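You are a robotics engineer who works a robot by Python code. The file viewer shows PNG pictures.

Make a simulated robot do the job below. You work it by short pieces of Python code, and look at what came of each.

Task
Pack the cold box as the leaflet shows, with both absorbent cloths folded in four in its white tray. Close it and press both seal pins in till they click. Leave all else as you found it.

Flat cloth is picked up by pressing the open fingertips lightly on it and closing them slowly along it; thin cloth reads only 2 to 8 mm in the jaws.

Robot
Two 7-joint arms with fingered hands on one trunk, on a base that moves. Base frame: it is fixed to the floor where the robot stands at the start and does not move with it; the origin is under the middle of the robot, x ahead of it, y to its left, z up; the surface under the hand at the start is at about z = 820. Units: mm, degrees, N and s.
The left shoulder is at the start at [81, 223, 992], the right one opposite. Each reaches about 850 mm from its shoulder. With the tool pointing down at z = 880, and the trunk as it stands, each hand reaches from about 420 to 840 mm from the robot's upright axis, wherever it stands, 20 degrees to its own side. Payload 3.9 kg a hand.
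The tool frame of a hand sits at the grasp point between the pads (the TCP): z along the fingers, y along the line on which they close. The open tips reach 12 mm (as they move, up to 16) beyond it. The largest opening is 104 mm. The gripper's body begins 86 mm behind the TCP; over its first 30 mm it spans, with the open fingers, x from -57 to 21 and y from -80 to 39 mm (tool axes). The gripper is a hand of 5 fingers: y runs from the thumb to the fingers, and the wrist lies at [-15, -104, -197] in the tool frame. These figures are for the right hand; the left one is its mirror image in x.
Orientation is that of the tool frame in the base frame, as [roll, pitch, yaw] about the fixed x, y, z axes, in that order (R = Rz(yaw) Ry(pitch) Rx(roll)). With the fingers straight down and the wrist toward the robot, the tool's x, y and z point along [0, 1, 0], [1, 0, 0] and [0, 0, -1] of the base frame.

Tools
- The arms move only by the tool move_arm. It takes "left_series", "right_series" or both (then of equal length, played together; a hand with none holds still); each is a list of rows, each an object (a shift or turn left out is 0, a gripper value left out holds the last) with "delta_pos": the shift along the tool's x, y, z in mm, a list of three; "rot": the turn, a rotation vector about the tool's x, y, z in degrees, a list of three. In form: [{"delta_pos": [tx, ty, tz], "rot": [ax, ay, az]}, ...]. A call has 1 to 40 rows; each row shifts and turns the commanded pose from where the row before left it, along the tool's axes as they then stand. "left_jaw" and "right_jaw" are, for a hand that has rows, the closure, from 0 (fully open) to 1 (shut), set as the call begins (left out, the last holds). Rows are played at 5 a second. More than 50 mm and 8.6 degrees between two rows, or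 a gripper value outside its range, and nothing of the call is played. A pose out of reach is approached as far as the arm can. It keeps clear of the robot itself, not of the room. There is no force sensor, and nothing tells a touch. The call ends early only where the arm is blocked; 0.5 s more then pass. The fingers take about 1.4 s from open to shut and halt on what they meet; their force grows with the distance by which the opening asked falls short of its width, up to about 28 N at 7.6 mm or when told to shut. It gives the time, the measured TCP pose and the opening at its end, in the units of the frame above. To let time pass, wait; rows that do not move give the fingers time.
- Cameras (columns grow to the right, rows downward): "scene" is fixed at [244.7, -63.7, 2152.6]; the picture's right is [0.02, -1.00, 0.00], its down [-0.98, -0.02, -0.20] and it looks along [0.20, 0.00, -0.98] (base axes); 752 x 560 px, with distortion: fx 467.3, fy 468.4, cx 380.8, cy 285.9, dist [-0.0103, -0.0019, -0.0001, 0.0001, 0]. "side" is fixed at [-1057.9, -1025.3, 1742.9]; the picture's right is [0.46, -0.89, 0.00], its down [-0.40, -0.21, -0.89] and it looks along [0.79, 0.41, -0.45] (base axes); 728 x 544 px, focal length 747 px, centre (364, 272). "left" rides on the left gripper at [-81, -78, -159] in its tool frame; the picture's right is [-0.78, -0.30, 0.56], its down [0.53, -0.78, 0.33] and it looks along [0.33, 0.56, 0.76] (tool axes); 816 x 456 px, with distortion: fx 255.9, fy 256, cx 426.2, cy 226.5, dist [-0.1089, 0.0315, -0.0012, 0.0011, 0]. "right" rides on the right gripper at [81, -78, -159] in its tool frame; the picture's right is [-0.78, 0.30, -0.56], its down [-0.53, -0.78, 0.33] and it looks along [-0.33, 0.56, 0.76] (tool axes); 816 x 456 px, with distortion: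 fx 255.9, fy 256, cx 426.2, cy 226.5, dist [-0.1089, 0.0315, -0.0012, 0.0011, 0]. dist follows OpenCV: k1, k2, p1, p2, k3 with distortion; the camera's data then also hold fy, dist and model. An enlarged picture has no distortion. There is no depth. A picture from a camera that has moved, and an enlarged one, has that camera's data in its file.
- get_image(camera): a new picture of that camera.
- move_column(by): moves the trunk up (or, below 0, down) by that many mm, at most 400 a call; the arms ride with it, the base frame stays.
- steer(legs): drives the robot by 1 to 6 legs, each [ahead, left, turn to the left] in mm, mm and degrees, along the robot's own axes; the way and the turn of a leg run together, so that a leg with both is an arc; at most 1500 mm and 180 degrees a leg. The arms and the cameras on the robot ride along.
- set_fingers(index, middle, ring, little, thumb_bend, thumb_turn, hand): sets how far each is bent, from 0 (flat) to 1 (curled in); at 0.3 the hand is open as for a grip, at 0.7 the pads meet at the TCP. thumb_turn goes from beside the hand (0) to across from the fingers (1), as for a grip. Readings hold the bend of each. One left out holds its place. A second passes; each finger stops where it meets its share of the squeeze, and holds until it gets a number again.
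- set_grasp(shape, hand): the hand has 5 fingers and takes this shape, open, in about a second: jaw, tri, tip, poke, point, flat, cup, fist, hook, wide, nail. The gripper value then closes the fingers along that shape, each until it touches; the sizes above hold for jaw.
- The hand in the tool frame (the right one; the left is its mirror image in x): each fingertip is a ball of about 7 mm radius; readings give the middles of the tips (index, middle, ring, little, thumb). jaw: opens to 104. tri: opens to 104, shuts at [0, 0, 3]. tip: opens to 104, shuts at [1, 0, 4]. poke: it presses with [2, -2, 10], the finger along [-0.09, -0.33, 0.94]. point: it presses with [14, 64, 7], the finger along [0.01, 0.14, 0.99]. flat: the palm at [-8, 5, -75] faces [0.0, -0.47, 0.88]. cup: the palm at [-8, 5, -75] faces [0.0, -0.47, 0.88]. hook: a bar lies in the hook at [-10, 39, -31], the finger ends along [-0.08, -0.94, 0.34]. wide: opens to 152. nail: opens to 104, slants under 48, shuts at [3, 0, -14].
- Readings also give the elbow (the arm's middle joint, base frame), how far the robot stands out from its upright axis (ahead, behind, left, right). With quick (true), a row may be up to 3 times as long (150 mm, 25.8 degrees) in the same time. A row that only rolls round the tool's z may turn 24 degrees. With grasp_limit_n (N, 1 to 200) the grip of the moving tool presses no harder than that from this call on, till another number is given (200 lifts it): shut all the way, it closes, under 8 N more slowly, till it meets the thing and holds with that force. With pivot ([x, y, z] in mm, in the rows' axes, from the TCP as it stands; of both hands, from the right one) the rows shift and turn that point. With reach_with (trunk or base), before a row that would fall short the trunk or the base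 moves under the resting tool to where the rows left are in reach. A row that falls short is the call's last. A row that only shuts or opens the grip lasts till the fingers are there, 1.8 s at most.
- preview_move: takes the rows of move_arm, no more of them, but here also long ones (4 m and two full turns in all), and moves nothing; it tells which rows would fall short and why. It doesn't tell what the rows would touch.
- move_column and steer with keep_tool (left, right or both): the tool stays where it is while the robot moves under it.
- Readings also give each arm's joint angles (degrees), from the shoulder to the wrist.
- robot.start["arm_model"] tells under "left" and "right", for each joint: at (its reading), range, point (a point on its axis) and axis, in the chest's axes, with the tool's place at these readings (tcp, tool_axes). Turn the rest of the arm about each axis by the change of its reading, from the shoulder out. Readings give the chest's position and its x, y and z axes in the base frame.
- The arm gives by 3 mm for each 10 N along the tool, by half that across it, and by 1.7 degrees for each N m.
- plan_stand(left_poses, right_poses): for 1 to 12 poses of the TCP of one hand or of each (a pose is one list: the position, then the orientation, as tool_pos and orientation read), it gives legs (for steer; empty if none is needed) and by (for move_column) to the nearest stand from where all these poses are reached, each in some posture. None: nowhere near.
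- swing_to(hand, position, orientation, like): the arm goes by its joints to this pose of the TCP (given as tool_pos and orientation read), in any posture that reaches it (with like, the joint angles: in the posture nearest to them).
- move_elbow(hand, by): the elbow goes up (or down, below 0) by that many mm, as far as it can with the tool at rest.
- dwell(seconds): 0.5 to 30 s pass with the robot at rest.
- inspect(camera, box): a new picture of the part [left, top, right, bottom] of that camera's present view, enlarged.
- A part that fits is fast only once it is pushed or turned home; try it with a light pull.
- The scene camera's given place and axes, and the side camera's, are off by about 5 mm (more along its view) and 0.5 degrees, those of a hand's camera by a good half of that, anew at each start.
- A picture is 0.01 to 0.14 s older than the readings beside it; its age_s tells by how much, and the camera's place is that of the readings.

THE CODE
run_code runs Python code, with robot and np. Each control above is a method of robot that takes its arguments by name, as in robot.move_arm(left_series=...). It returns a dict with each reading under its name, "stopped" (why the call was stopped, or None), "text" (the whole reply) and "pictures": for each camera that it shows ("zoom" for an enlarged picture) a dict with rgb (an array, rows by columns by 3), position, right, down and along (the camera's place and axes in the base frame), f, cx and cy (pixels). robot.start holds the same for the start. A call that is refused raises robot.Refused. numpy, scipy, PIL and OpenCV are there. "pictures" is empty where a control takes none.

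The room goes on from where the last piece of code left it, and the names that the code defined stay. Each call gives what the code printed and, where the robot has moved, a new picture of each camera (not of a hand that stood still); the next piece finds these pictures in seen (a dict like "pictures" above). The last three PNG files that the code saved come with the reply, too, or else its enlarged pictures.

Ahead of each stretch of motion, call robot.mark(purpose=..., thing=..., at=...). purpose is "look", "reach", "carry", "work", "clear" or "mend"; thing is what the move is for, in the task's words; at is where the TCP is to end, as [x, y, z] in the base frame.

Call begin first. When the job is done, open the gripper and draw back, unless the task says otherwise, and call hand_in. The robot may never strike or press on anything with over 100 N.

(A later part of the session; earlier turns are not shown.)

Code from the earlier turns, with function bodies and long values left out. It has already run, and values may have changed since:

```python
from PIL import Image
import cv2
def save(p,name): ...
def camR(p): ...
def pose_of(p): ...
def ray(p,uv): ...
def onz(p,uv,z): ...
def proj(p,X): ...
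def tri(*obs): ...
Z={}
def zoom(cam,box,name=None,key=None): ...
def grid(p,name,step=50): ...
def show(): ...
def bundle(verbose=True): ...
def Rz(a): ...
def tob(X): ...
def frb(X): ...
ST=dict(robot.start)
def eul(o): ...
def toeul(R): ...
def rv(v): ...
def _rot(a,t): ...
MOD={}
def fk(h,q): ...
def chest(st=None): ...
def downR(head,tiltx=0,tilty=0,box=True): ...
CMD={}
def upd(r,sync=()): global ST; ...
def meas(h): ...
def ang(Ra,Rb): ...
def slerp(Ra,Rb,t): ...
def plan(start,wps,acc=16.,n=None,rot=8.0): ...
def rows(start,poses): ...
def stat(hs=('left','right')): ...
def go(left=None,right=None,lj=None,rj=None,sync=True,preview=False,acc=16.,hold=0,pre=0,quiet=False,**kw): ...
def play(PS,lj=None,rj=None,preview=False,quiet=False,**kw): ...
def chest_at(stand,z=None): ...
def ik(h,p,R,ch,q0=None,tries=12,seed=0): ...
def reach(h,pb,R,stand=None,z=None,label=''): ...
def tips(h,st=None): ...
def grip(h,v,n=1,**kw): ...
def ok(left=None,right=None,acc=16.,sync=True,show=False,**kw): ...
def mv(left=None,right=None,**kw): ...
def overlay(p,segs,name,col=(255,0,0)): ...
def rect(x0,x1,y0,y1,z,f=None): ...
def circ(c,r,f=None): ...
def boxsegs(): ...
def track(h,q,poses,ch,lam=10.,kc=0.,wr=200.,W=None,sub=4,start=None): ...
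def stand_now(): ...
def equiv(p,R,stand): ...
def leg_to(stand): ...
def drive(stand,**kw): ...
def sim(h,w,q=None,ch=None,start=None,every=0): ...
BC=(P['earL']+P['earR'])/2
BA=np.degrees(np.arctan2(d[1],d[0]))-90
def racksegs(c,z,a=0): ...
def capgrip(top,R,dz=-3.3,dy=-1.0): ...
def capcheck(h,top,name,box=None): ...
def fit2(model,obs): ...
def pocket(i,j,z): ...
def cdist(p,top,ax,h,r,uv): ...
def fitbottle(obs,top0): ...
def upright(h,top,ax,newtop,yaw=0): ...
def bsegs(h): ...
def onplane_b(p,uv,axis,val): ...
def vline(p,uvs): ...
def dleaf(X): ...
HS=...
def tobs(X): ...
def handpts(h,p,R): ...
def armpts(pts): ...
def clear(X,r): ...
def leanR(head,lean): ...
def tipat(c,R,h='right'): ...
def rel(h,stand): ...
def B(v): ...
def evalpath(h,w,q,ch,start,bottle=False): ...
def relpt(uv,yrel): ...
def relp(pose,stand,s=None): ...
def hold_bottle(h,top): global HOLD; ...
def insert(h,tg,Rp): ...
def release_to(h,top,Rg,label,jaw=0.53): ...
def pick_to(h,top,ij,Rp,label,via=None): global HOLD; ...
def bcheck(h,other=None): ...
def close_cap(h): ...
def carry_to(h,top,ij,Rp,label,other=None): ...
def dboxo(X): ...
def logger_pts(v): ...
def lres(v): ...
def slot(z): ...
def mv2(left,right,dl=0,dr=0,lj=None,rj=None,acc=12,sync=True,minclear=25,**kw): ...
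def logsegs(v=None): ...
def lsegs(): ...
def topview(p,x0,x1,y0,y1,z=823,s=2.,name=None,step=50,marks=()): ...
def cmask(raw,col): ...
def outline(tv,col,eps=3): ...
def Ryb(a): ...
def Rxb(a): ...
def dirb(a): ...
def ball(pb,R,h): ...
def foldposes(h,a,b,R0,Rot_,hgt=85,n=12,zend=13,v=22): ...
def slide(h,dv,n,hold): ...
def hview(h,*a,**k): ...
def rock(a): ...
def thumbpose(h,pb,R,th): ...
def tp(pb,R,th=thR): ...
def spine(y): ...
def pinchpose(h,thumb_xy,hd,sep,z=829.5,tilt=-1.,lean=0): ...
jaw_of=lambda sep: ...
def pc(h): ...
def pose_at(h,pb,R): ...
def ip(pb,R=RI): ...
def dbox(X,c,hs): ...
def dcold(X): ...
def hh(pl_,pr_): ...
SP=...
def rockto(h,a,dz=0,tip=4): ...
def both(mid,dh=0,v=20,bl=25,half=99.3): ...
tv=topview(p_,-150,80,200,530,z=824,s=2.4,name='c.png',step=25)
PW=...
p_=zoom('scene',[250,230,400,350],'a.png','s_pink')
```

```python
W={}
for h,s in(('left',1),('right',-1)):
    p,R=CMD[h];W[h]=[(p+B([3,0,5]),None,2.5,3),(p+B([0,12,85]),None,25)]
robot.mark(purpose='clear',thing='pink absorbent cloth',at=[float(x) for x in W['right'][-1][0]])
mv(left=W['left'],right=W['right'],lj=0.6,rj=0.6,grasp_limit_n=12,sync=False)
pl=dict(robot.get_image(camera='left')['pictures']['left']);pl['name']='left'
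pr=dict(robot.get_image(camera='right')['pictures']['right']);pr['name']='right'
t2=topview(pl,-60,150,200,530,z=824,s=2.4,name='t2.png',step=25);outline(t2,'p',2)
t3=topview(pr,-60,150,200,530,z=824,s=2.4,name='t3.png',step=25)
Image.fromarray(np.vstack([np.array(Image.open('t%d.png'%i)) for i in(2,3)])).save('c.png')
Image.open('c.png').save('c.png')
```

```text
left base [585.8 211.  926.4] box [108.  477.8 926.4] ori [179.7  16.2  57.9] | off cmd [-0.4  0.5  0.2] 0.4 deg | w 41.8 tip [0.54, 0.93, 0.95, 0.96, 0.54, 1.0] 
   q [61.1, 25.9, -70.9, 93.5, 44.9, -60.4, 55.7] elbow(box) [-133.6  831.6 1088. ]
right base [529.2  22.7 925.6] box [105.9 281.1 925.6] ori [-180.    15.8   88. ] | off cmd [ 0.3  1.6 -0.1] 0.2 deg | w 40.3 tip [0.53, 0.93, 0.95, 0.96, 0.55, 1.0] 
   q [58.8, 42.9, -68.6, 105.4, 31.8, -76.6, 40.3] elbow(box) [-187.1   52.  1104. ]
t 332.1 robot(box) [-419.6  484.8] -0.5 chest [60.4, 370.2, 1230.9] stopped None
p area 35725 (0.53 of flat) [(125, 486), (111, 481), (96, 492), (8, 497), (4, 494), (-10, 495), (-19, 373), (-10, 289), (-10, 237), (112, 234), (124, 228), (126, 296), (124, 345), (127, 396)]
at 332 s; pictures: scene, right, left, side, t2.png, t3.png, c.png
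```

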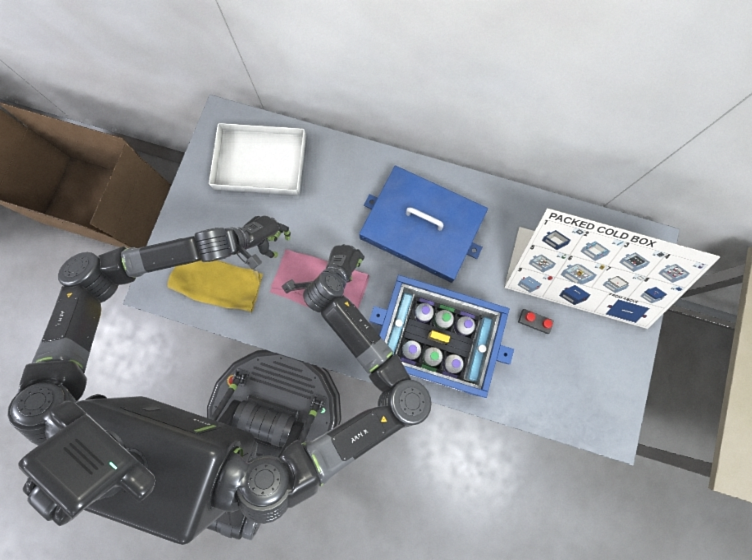

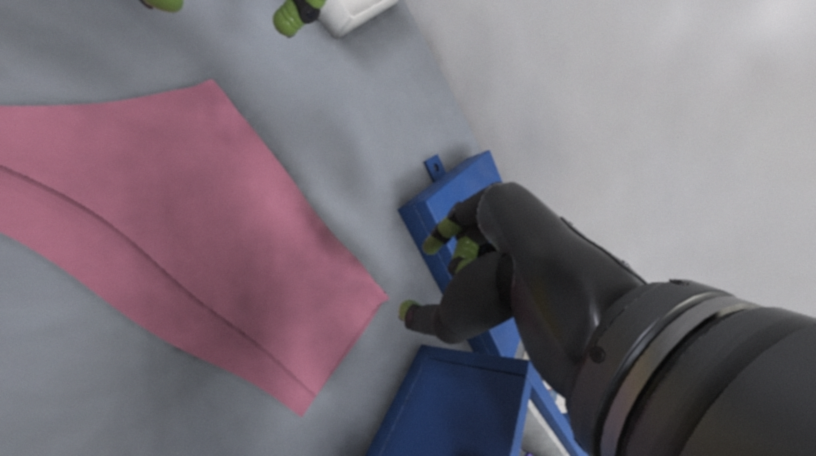

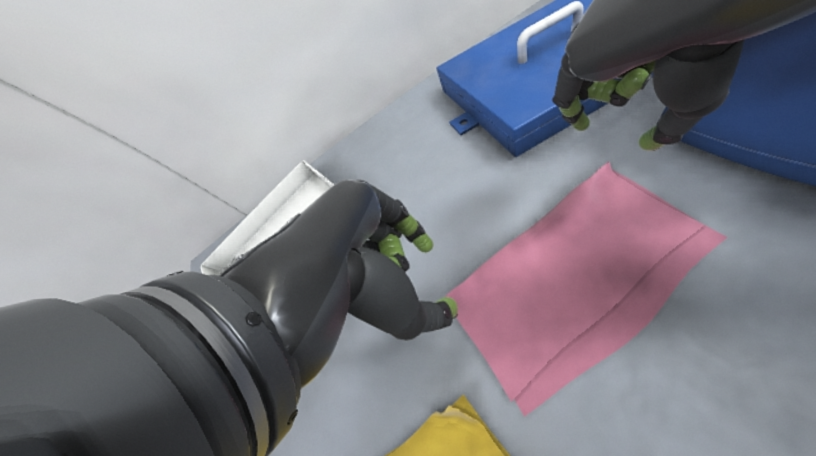

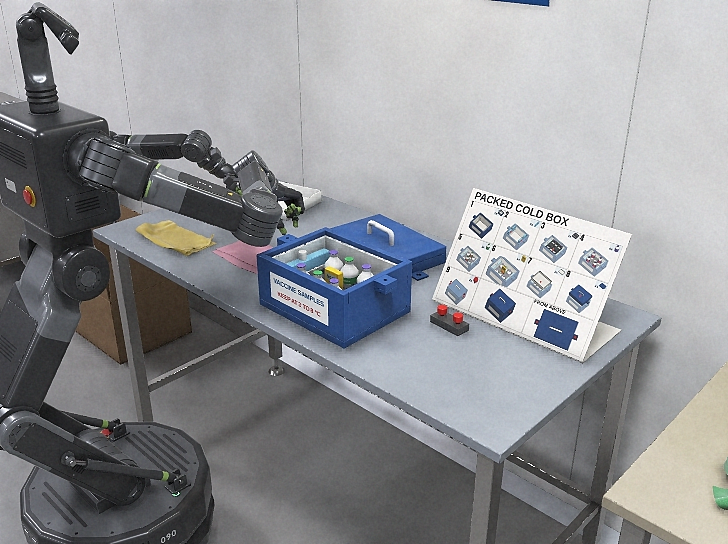

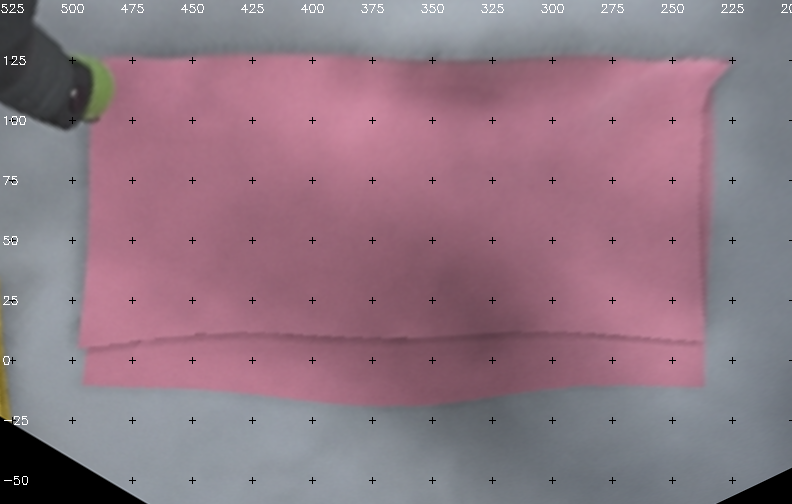

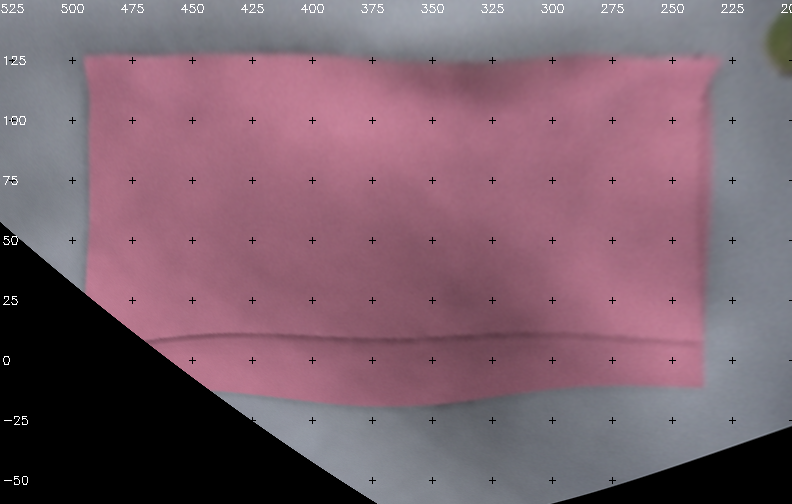

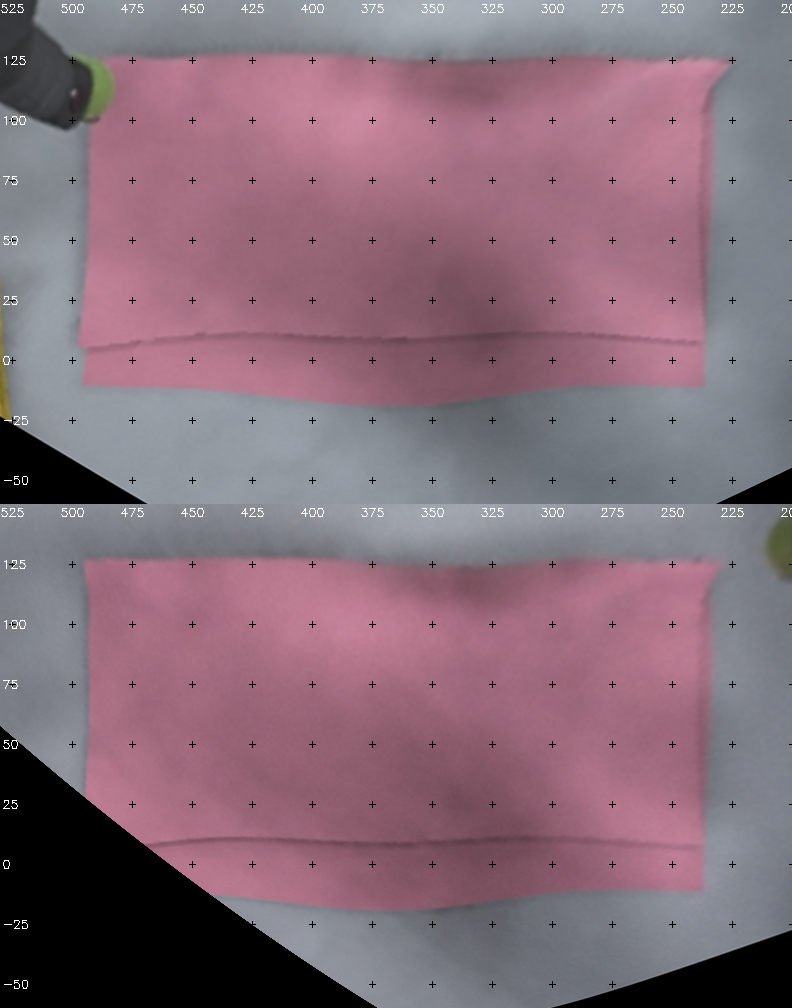

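```python
p_=zoom('scene',[195,110,320,205],'a.png','sTray')
ps=zoom('side',[212,165,332,230],'b.png','dTray')
pb=zoom('scene',[360,265,525,405],'c.png','sBox')
```

```text
at 332 s; pictures: a.png, b.png, c.png
```

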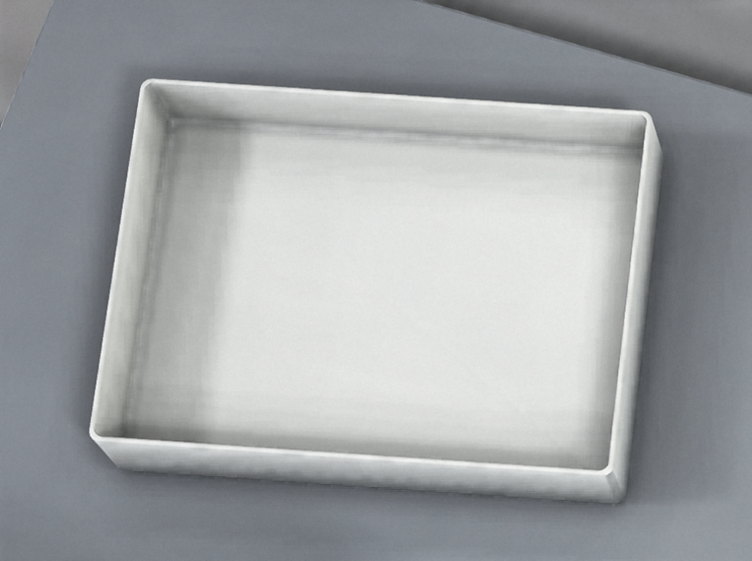

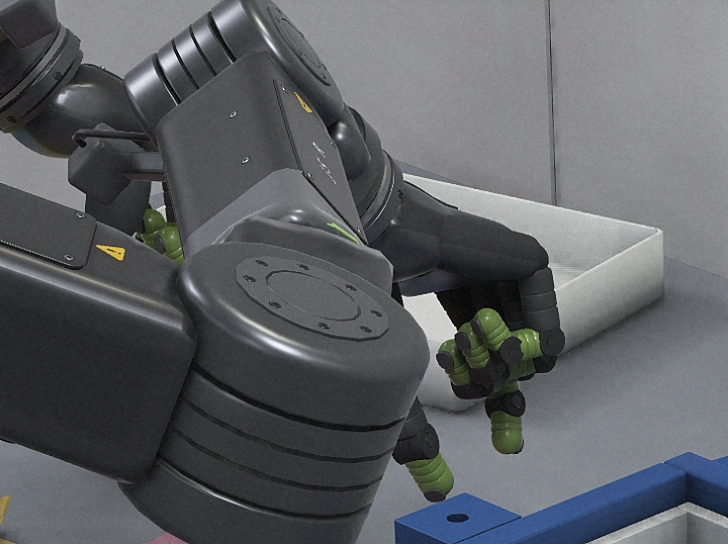

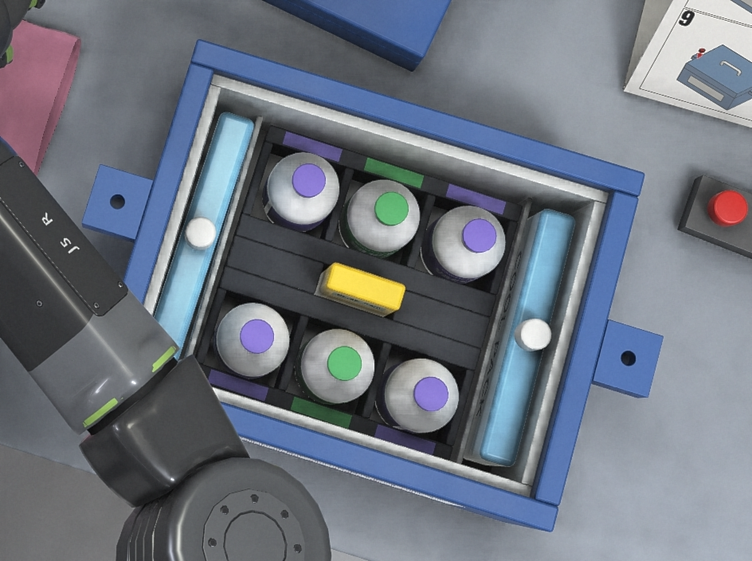

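```python
p_=Z['sTray'];uv=[(142,77),(653,111),(611,474),(88,436)]
for z in(855,859,863):
    C=np.array([tob(onz(p_,u,z)) for u in uv]);print(z,C[:,:2].round(1).tolist(),np.linalg.norm(C[[0,3,0,1]]-C[[1,2,3,2]],axis=1).round(1))
print(tob(onz(p_,(624,505),821.5)),tob(onz(p_,(116,468),821.5)))
X,e=tri((p_,(651,113)),(Z['dTray'],(663,230)));print(tob(X),e)
C=np.array([tob(onz(p_,u,859)) for u in uv]);t,th,res=fit2([(96,129),(96,-129),(-96,-129),(-96,129)],C);print(t,th,res)
TC,TA=t,th
def trp(x,y,z): return np.array([*(TC+Rz(TA)[:2,:2]@[x,y]),z])
overlay(p_,[[frb(trp(x,y,z)) for x,y in((96,129),(96,-129),(-96,-129),(-96,129),(96,129))] for z in(859,821.5)],'a.png')
for st in((-290,507,13),(-290,520,13),(-270,510,13)):
  for hd in(90,75,60):
    reach('left',trp(0,128,852),downR(TA-hd),st,label=str((st,hd)));reach('right',trp(0,-128,852),downR(TA+hd),st)
```

```text
855 [[428.0, 809.7], [487.5, 552.6], [294.8, 508.8], [236.6, 765.6]] [263.9 263.3 196.4 197.6]
859 [[426.3, 807.5], [485.5, 551.2], [293.4, 507.6], [235.5, 763.6]] [263.1 262.5 195.8 197. ]
863 [[424.5, 805.4], [483.6, 549.9], [292.1, 506.4], [234.3, 761.6]] [262.2 261.7 195.2 196.4]
[292.1 507.1 821.5] [234.3 762.4 821.5]
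[483.4 551.8 859.8] [0.4 0.4]
[360.2 657.5] 12.88752886225895 [3.1 3.6 3.3 2.9]
((-290, 507, 13), 90) left NO
 right NO
((-290, 507, 13), 75) left NO
 right NO
((-290, 507, 13), 60) left NO
 right NO
((-290, 520, 13), 90) left NO
 right NO
((-290, 520, 13), 75) left NO
 right NO
((-290, 520, 13), 60) left NO
 right NO
((-270, 510, 13), 90) left NO
 right NO
((-270, 510, 13), 75) left NO
 right NO
((-270, 510, 13), 60) left 12 q [ 62.   3. -14.  25.  47. -67. -65.] elbow [ -23.  811. 1092.] wrist [ 271.  869. 1049.] wrist/chest [ 636.  228. -181.] ez [1092. 1158.]
 right 12 q [ 61.   3. -14.  25.  47. -67. -65.] elbow [  82.  351. 1092.] wrist [ 372.  429. 1049.] wrist/chest [ 635. -224. -181.] ez [1092. 1159.]
at 332 s; pictures: a.png
```

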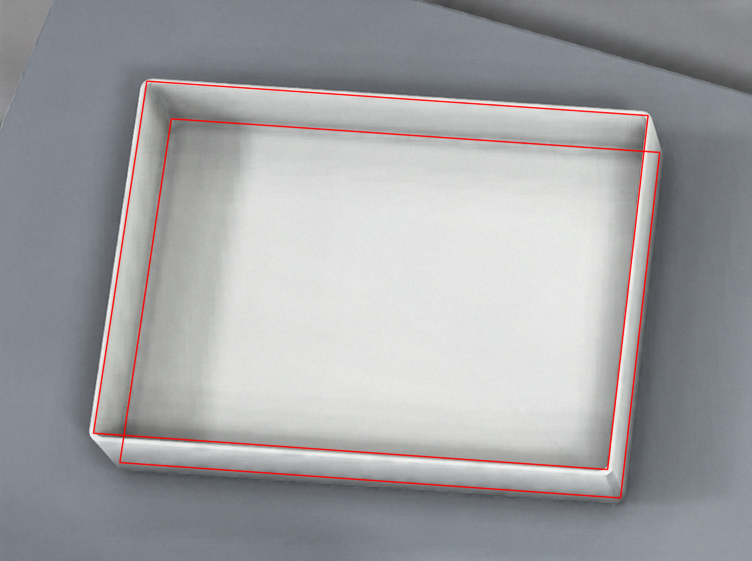

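```python
pb=Z['sBox']
for nm,u in(('FLin',(212,69)),('FRin',(610,193)),('NRin',(536,499)),('FLout',(198,39)),('FRout',(645,173)),('NRout',(554,531))):print(nm,tob(onz(pb,u,962)))
C=np.array([tob(onz(p_,u,861.5)) for u in uv]);TC,TA,res=fit2([(97.7,131),(97.7,-131),(-97.7,-131),(-97.7,131)],C);print(TC,TA,res)
def trayposes(c,a,z,ln=35,half=129.6):
    o={}
    for h,s in(('left',1),('right',-1)):
        R=downR(a-90*s,0,ln*s);o[h]=(ball([*(np.array(c)+Rz(a)[:2,:2]@[0,s*half]),z],R,h),R)
    return o
S7=(-283,510,12.9)
for ln in(30,38):
    G=trayposes(TC,TA,851.5,ln)
    for h in G:reach(h,tob(G[h][0]),G[h][1],S7,label='pick%d'%ln)
    for SB in((-480,0,0),(-470,120,-8),(-450,200,0)):
        for z in(978,1030):
            G=trayposes((0,0),0,z,ln)
            for h in G:reach(h,tob(G[h][0]),G[h][1],SB,label='put %s %d'%(SB,z))
print(MOD['left']['rng'].tolist())
```

```text
FLin [100.4 134.9 962. ]
FRin [  98.  -131.3  962. ]
NRin [-100.8 -135.   962. ]
FLout [116.7 149.3 962. ]
FRout [ 117.1 -149.5  962. ]
NRout [-116.2 -150.6  962. ]
[359.2 656.4] 12.887524205842501 [0.3 0.7 0.6 0. ]
pick30 left 12 q [ 63.  22. -70.  47. 101. -44. -95.] elbow [ -73.  896. 1095.] wrist [ 222.  865. 1033.] wrist/chest [ 599.  233. -197.] ez [1027. 1209.]
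pick30 right 12 q [ 63.  22. -70.  46. 101. -45. -96.] elbow [  73.  256. 1096.] wrist [ 326.  409. 1033.] wrist/chest [ 599. -234. -197.] ez [1029. 1209.]
put (-480, 0, 0) 978 left 11 q [ 80.  54. -90. 111.  80. -38. -42.] elbow [-264.  478. 1192.] wrist [ -87.  234. 1160.] wrist/chest [421. 234. -70.] ez [ 947. 1192.]
put (-480, 0, 0) 978 right 11 q [ 53.  49. -56. 111.  73. -56. -48.] elbow [-282. -458. 1103.] wrist [ -87. -234. 1160.] wrist/chest [ 421. -234.  -70.] ez [ 948. 1195.]
put (-480, 0, 0) 1030 left 11 q [ 67.  52. -64. 113.  79. -56. -44.] elbow [-266.  471. 1153.] wrist [ -87.  234. 1212.] wrist/chest [421. 234. -18.] ez [ 971. 1407.]
put (-480, 0, 0) 1030 right 11 q [ 67.  52. -64. 113.  80. -55. -44.] elbow [-269. -469. 1154.] wrist [ -87. -234. 1212.] wrist/chest [ 421. -234.  -18.] ez [ 971. 1409.]
put (-470, 120, -8) 978 left 11 q [ 72.  46. -82. 117.  56. -49. -14.] elbow [-167.  526. 1158.] wrist [ -87.  234. 1160.] wrist/chest [391. 166. -70.] ez [ 938. 1158.]
put (-470, 120, -8) 978 right 11 q [ 87.  58. -98. 101. 111. -38. -78.] elbow [-339. -391. 1217.] wrist [ -87. -234. 1160.] wrist/chest [ 456. -297.  -70.] ez [ 965. 1360.]
put (-470, 120, -8) 1030 left 11 q [ 75.  45. -76. 118.  63. -56. -16.] elbow [-162.  525. 1171.] wrist [ -87.  234. 1212.] wrist/chest [391. 166. -18.] ez [ 964. 1171.]
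put (-470, 120, -8) 1030 right 11 q [ 66.  56. -61. 103.  97. -58. -70.] elbow [-344. -385. 1159.] wrist [ -87. -234. 1212.] wrist/chest [ 456. -297.  -18.] ez [ 988. 1403.]
put (-450, 200, 0) 978 left 11 q [ 68.  22. -78. 107.  50. -58. -14.] elbow [-149.  528. 1118.] wrist [ -87.  234. 1160.] wrist/chest [391.  34. -70.] ez [ 954. 1136.]
put (-450, 200, 0) 978 right 11 q [ 53.  79. -61. 104. 113. -48. -90.] elbow [-369. -339. 1191.] wrist [ -87. -234. 1160.] wrist/chest [ 391. -434.  -70.] ez [ 962. 1304.]
put (-450, 200, 0) 1030 left 11 q [ 72.  21. -73. 108.  55. -63. -14.] elbow [-140.  523. 1139.] wrist [ -87.  234. 1212.] wrist/chest [391.  34. -18.] ez [ 981. 1158.]
put (-450, 200, 0) 1030 right 11 q [ 27.  68. -16. 106. 100. -69. -79.] elbow [-364. -323. 1126.] wrist [ -87. -234. 1212.] wrist/chest [ 391. -434.  -18.] ez [ 988. 1357.]
pick38 left 12 q [ 64.  27. -79.  55. 106. -31. -97.] elbow [ -87.  920. 1100.] wrist [ 198.  859. 1019.] wrist/chest [ 575.  233. -211.] ez [1000. 1194.]
pick38 right 12 q [ 63.  27. -79.  55. 106. -32. -98.] elbow [  70.  228. 1101.] wrist [ 303.  404. 1019.] wrist/chest [ 575. -234. -211.] ez [1001. 1193.]
put (-480, 0, 0) 978 left 12 q [ 83.  56. -98. 116.  64. -30. -31.] elbow [-271.  485. 1203.] wrist [-112.  234. 1146.] wrist/chest [396. 234. -84.] ez [ 934. 1203.]
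put (-480, 0, 0) 978 right 12 q [ 40.  47. -44. 116.  62. -57. -51.] elbow [-306. -450. 1062.] wrist [-111. -234. 1146.] wrist/chest [ 396. -234.  -84.] ez [ 935. 1206.]
put (-480, 0, 0) 1030 left 11 q [ 80.  57. -84. 118.  72. -41. -37.] elbow [-276.  488. 1197.] wrist [-112.  234. 1198.] wrist/chest [396. 234. -32.] ez [ 954. 1197.]
put (-480, 0, 0) 1030 right 11 q [ 45.  45. -39. 118.  66. -65. -49.] elbow [-289. -445. 1073.] wrist [-111. -234. 1198.] wrist/chest [ 396. -234.  -32.] ez [ 955. 1199.]
put (-470, 120, -8) 978 left 11 q [ 63.  45. -75. 121.  42. -52. -14.] elbow [-181.  528. 1123.] wrist [-112.  234. 1146.] wrist/chest [367. 163. -84.] ez [ 927. 1154.]
put (-470, 120, -8) 978 right 12 q [ 57.  59. -63. 106. -88.  44. 105.] elbow [-370. -392. 1139.] wrist [-111. -234. 1146.] wrist/chest [ 432. -300.  -84.] ez [ 950. 1327.]
put (-470, 120, -8) 1030 left 11 q [ 73.  46. -77. 123.  50. -55. -12.] elbow [-168.  530. 1166.] wrist [-112.  234. 1198.] wrist/chest [367. 163. -32.] ez [ 946. 1166.]
put (-470, 120, -8) 1030 right 12 q [ 42.  47. -30. 108.  82. -69. -73.] elbow [-358. -354. 1070.] wrist [-111. -234. 1198.] wrist/chest [ 432. -300.  -32.] ez [ 971. 1372.]
put (-450, 200, 0) 978 left 11 q [ 68.  23. -82. 111.  38. -56.  -9.] elbow [-151.  533. 1116.] wrist [-112.  234. 1146.] wrist/chest [366.  34. -84.] ez [ 941. 1130.]
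put (-450, 200, 0) 978 right 12 q [ 14.  73. -17. 109. -77.  49.  89.] elbow [-397. -333. 1138.] wrist [-111. -234. 1146.] wrist/chest [ 366. -434.  -84.] ez [ 946. 1253.]
put (-450, 200, 0) 1030 left 12 q [ 72.  22. -77. 113.  45. -62. -10.] elbow [-142.  530. 1140.] wrist [-112.  234. 1198.] wrist/chest [366.  34. -32.] ez [ 963. 1144.]
put (-450, 200, 0) 1030 right 11 q [-30. 106.  13. 110. -38.  29.  70.] elbow [-377. -335. 1302.] wrist [-111. -234. 1198.] wrist/chest [ 366. -434.  -32.] ez [ 968. 1302.]
[[-66.0, 170.0], [-23.0, 147.0], [-147.0, 147.0], [2.0, 144.0], [-164.0, 164.0], [-115.0, 115.0], [-172.0, 172.0]]
at 332 s; pictures: none, as the robot has not moved
```

```python
G=trayposes(TC,TA,912,35)
Eq={h:equiv(*G[h],S7) for h in G}
W={h:[(Eq[h][0]+[0,0,12],Eq[h][1],40)] for h in G}
for h in G:print(h,tob(Eq[h][0]));sim(h,W[h])
X,r=handpts('right',*W['right'][0][:2]);print(np.round(np.c_[X,r]))
ps=plan(meas('right'),W['right'],12);print(min((dcold(handpts('right',*a)[0])-HS[:,3]).min() for a in ps))
o=track('right',ST['right_joint angles'],ps,chest());print(min((dcold(armpts(a[1])[0])-armpts(a[1])[1]).min() for a in o))
print(ok(W['left'],W['right'],show=True))
```

```text
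left [238.5 608.  915.2]
 sim left 13 [ 69.  31. -74.  64.  96. -41. -83.] elb [-127.  857. 1127.] wr [ 138.  713. 1097.] err 0.0
  max err 0.1 min elbow z 1089 min margin [100.  49.  67.  51.  68.  55.  89.]
right [236.4 349.5 915.2]
 sim right 12 [ 68.  31. -74.  64.  96. -41. -83.] elb [-134.  109. 1127.] wr [ 135.  246. 1097.] err 0.0
  max err 0.1 min elbow z 1105 min margin [101.  54.  68.  39.  68.  40.  89.]
[[ 238.  382.  923.    8.]
 [ 209.  392.  956.   12.]
 [ 181.  372.  986.   15.]
 [ 225.  362. 1023.   15.]
 [ 226.  382.  963.   12.]
 [ 250.  374.  986.   12.]
 [ 238.  315.  925.    8.]
 [ 222.  310.  948.   12.]
 [ 199.  305.  975.   18.]
 [ 177.  302. 1002.   22.]
 [ 188.  335. 1022.   40.]
 [ 169.  290. 1049.   43.]
 [ 135.  246. 1097.   55.]
 [  78.  273. 1011.   28.]
 [ 107.  266. 1042.   16.]]
84.93293181368381
93.7546686281818
PREVIEW 14 rows: every row is in reach
left fingertips at the last pose, as now bent (base frame): [[741.0, 272.0, 924.0], [730.0, 309.0, 971.0], [738.0, 310.0, 988.0], [744.0, 309.0, 999.0], [757.0, 327.0, 925.0]]
right fingertips at the last pose, as now bent (base frame): [[683.0, 78.0, 924.0], [653.0, 54.0, 971.0], [660.0, 49.0, 987.0], [665.0, 46.0, 999.0], [666.0, 24.0, 925.0]]
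True
at 332 s; pictures: scene, side
```

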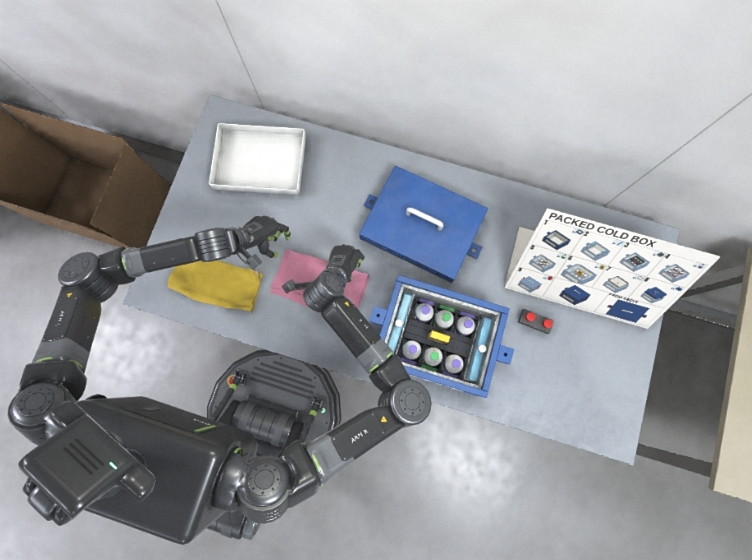

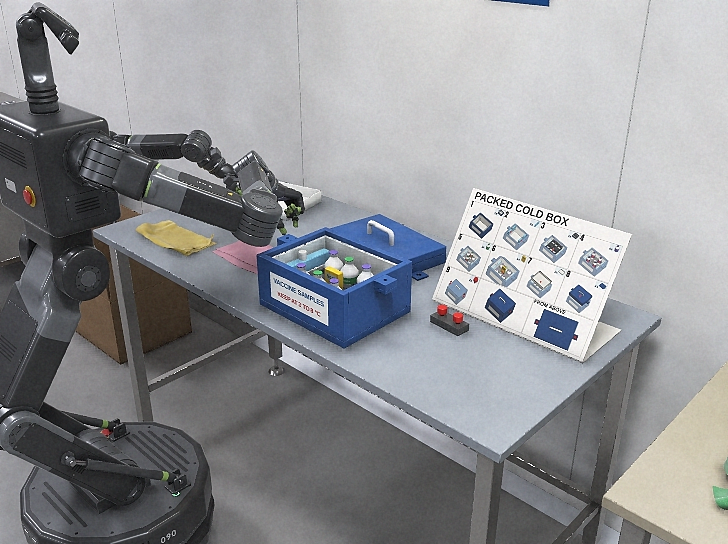

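```python
robot.mark(purpose='reach',thing='white tray',at=[float(x) for x in trayposes(TC,TA,851.5,35)['right'][0]])
mv2(W['left'],W['right'],lj=jaw_of(50),rj=jaw_of(50),quiet=True)
drive(S7)
for h in G:print(h,tobs(tips(h))[[0,4]].round(1))
pl=dict(robot.get_image(camera='left')['pictures']['left']);pl['name']='left'
pr=dict(robot.get_image(camera='right')['pictures']['right']);pr['name']='right'
def traysegs(c,a,z0,z1): return [[frb([*(np.array(c)+Rz(a)[:2,:2]@[x,y]),z]) for x,y in((97.7,131),(97.7,-131),(-97.7,-131),(-97.7,131),(97.7,131))] for z in(z0,z1)]
overlay(pl,traysegs(TC,TA,821.5,861.5),'a.png');overlay(pr,traysegs(TC,TA,821.5,861.5),'b.png')
```

```text
rows 15 hand-hand clearance 47
leg [138.9, 10.3, 13.4]
{}
left base [883.9 441.5 927.1] box [330.3 782.  927.1] ori [179.9 -34.8  -3.3] | off cmd [0. 0. 0.] 0.0 deg | w 35.0 tip [0.56, 0.93, 0.95, 0.96, 0.56, 1.0] 
   q [68.7, 30.9, -73.9, 64.8, 95.7, -41.4, -82.3] elbow(box) [ -85.9  940.1 1128. ]
right base [869.  183.9 925.7] box [387.6 530.4 925.7] ori [179.9  34.9 176.7] | off cmd [0. 0. 0.] 0.0 deg | w 35.9 tip [0.57, 0.93, 0.95, 0.96, 0.56, 1.0] 
   q [69.0, 31.7, -75.1, 65.2, 96.6, -40.5, -82.3] elbow(box) [  82.7  206.  1130. ]
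t 338.2 robot(box) [-277.3  508.1] 12.7 chest [200.8, 351.5, 1230.5] stopped None
left [[338.3 758.3 923.8]
 [325.5 807.4 924.3]]
right [[384.5 554.3 922.2]
 [394.9 505.9 922.9]]
at 338 s; pictures: scene, right, left, side, a.png, b.png
```

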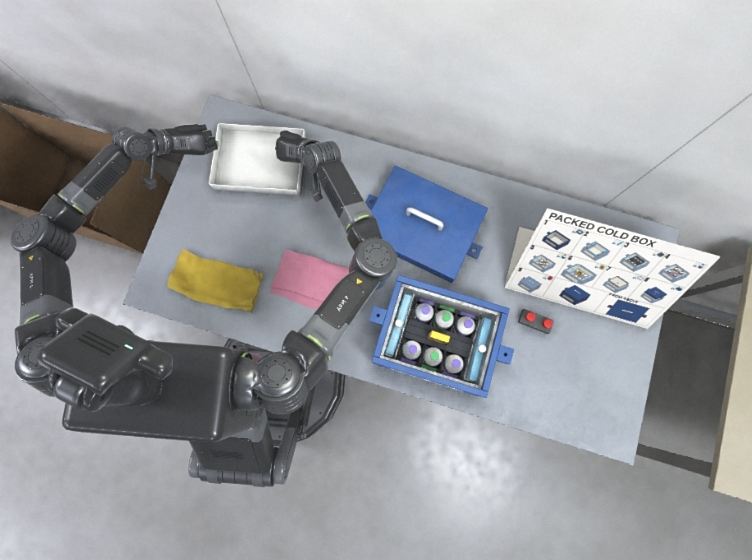

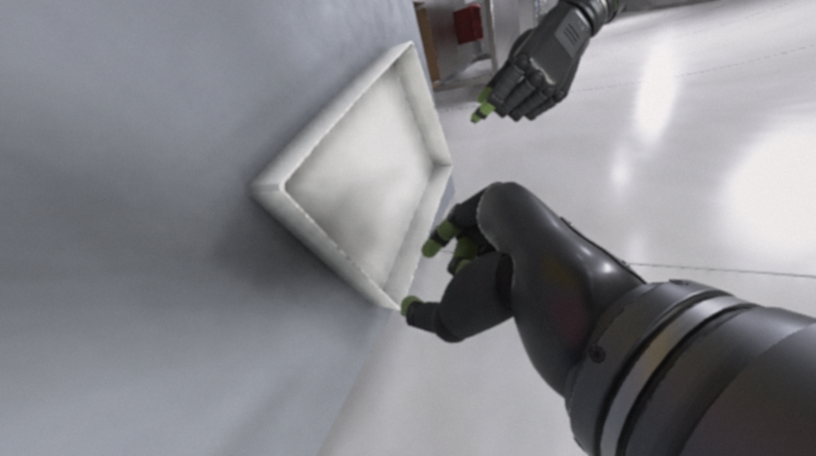

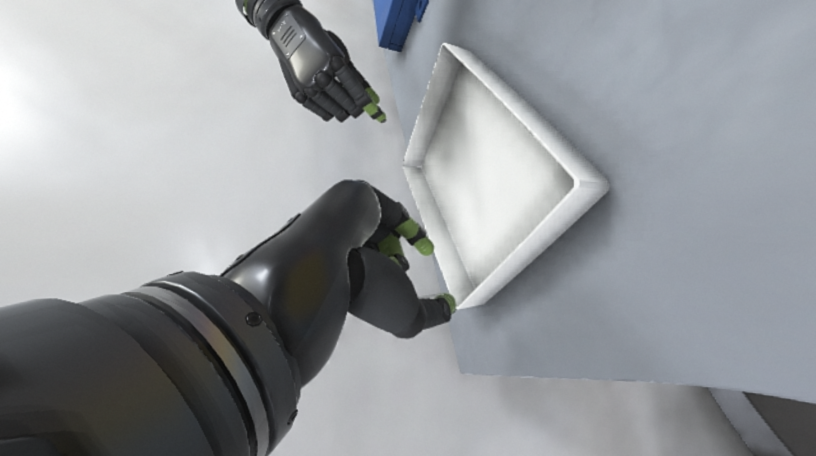

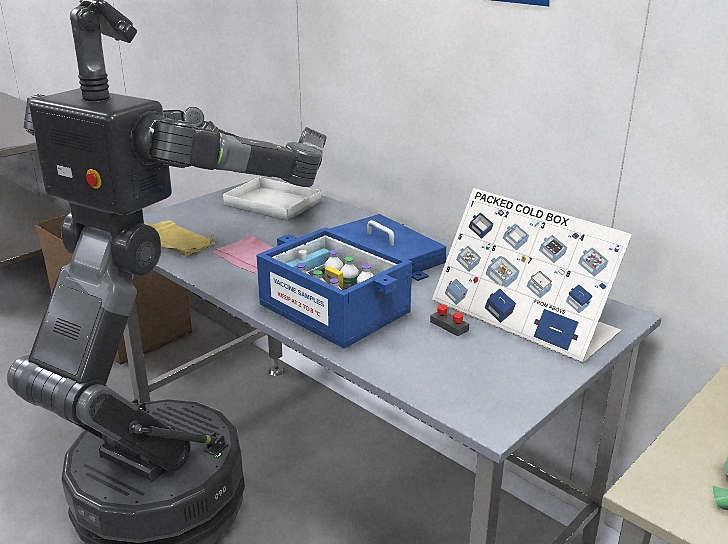

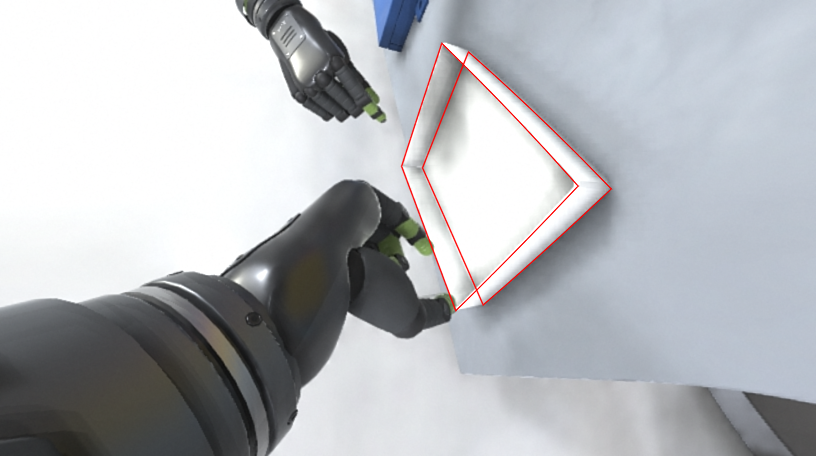

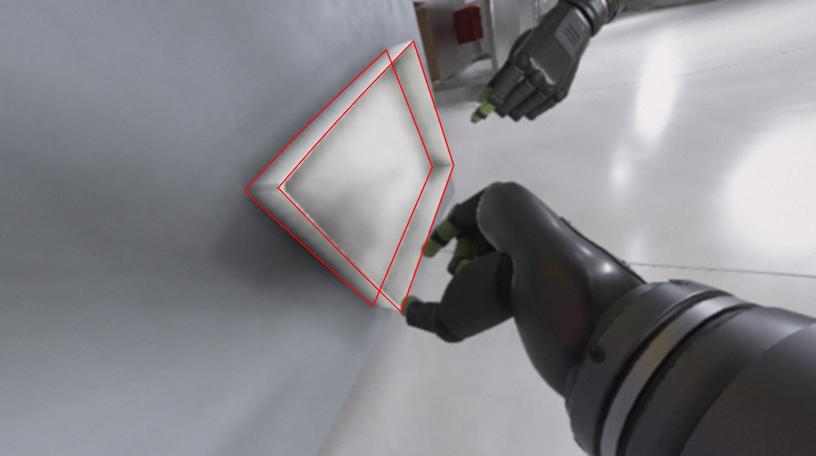

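```python
a=zoom('left',[395,30,625,320],None,'lT');b=zoom('right',[235,30,465,320],None,'rT')
s=3.2
def trayview(p,z,name,c=None,a_=None,x0=-115,x1=115,y0=-150,y1=150,s=3.0,box=(97.7,131)):
    c=TC if c is None else np.array(c);a_=TA if a_ is None else a_
    xs=x1-(np.arange(int((x1-x0)*s))+.5)/s;ys=y1-(np.arange(int((y1-y0)*s))+.5)/s
    X,Y_=np.meshgrid(xs,ys,indexing='ij');Q=np.stack([X,Y_,np.full_like(X,z)],-1).reshape(-1,3)@Rz(a_).T+[c[0],c[1],0]
    W_=Q@Rz(BA).T+[BC[0],BC[1],0];U=proj(p,W_).reshape(*X.shape,2).astype(np.float32);im=cv2.remap(p['rgb'],U[...,0],U[...,1],cv2.INTER_CUBIC)
    raw=im.copy()
    for k in np.arange(-1,1.01,0.1):
        for q in((box[0],k*box[1]),(-box[0],k*box[1]),(k*box[0],box[1]),(k*box[0],-box[1])): cv2.circle(im,(int(round(((y1-q[1])*s-.5)*4)),int(round(((x1-q[0])*s-.5)*4))),5,(255,0,0),-1,cv2.LINE_AA,2)
    if name:Image.fromarray(im).save(name)
    return raw
trayview(a,861.5,'a.png');trayview(b,861.5,'b.png');
```

```text
at 338 s; pictures: a.png, b.png
```

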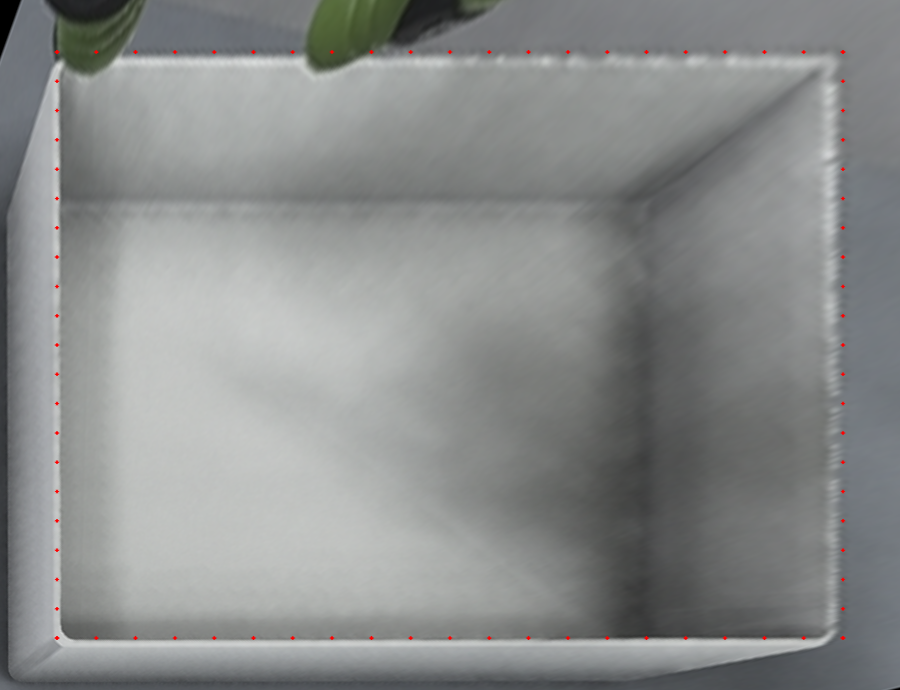

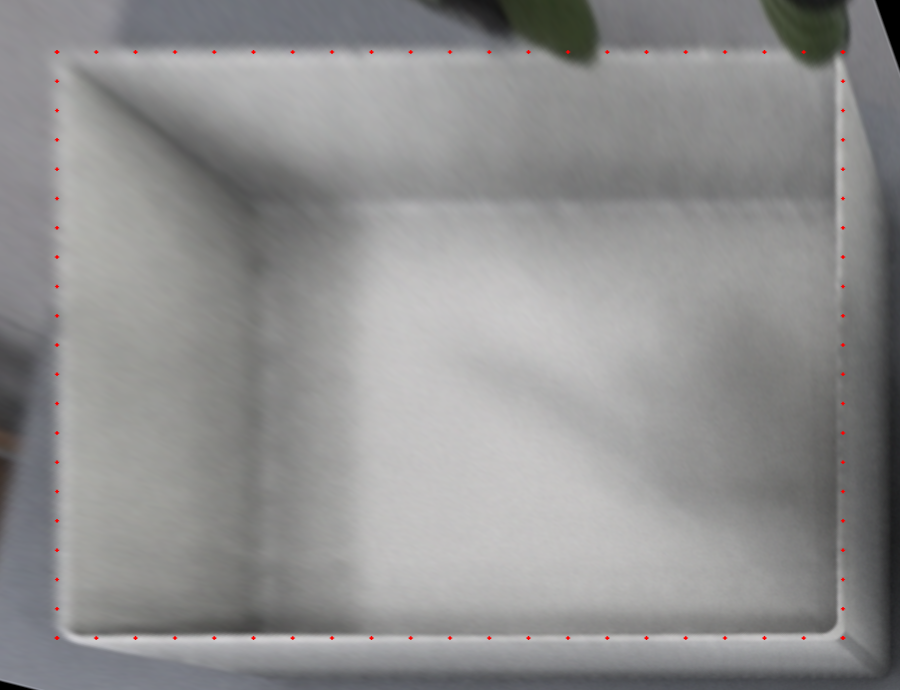

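```python
G=trayposes(TC,TA,851.0,35)
G['left']=(ball(trp(-1.0,130.4,851),G['left'][1],'left'),G['left'][1]);G['right']=(ball(trp(0.3,-130,851),G['right'][1],'right'),G['right'][1])
mv(left=[(G['left'][0]+[0,0,22],G['left'][1],25,10),(G['left'][0],None,12)],right=[(G['right'][0]+[0,0,22],G['right'][1],25,10),(G['right'][0],None,12)])
play({h:[CMD[h]]*4 for h in G},lj=1.0,rj=1.0,grasp_limit_n=14)
for h in G:print(h,ST[h+'_fingertips'][0],ST[h+'_fingertips'][4],tobs(tips(h))[[0,4]].round(1))
zoom('left',[395,235,495,315],'a.png');zoom('right',[360,235,460,315],'b.png');
```

```text
left base [880.2 442.8 854.2] box [326.4 782.2 854.2] ori [179.9 -34.9  -3.3] | off cmd [-1.3 -0.1  0. ] 0.2 deg | w 35.0 tip [0.56, 0.93, 0.95, 0.96, 0.56, 1.0] 
   q [61.1, 27.0, -71.0, 56.8, 97.4, -37.8, -92.7] elbow(box) [ -88.   918.7 1089. ]
right base [867.4 183.1 854.4] box [386.3 529.2 854.4] ori [179.9  35.1 176.7] | off cmd [-0.7 -0.3  0.2] 0.1 deg | w 35.9 tip [0.57, 0.93, 0.95, 0.96, 0.56, 1.0] 
   q [61.5, 27.3, -71.9, 56.7, 98.6, -37.2, -93.0] elbow(box) [  71.8  225.8 1091. ]
t 339.7 robot(box) [-277.3  508.1] 12.7 chest [199.1, 351.4, 1230.5] stopped None
left base [880.4 442.6 854.7] box [326.7 782.1 854.7] ori [179.9 -34.9  -3.3] | off cmd [-1.1 -0.3  0.5] 0.2 deg | w 0.0 tip [0.7, 1.0, 1.0, 1.0, 0.69, 1.0] 
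   q [61.1, 27.0, -71.0, 56.9, 97.4, -37.8, -92.6] elbow(box) [ -88.   918.7 1089. ]
right base [867.3 183.4 854.1] box [386.1 529.5 854.1] ori [179.9  35.  176.8] | off cmd [-0.8 -0.  -0.1] 0.1 deg | w 3.1 tip [0.7, 1.0, 1.0, 1.0, 0.71, 1.0] 
   q [61.5, 27.3, -71.9, 56.7, 98.6, -37.2, -93.0] elbow(box) [  71.8  225.8 1091. ]
t 342.9 robot(box) [-277.3  508.1] 12.7 chest [199.3, 351.3, 1230.5] stopped None
left [-2.4, 4.7, 3.8] [-0.6, -7.9, 3.1] [[327.9 777.5 850.2]
 [326.2 790.1 851.8]]
right [0.5, 7.1, 2.1] [0.5, -6.4, 1.7] [[385.3 536.6 852.1]
 [388.1 523.3 852.4]]
at 343 s; pictures: scene, right, left, side, a.png, b.png
```

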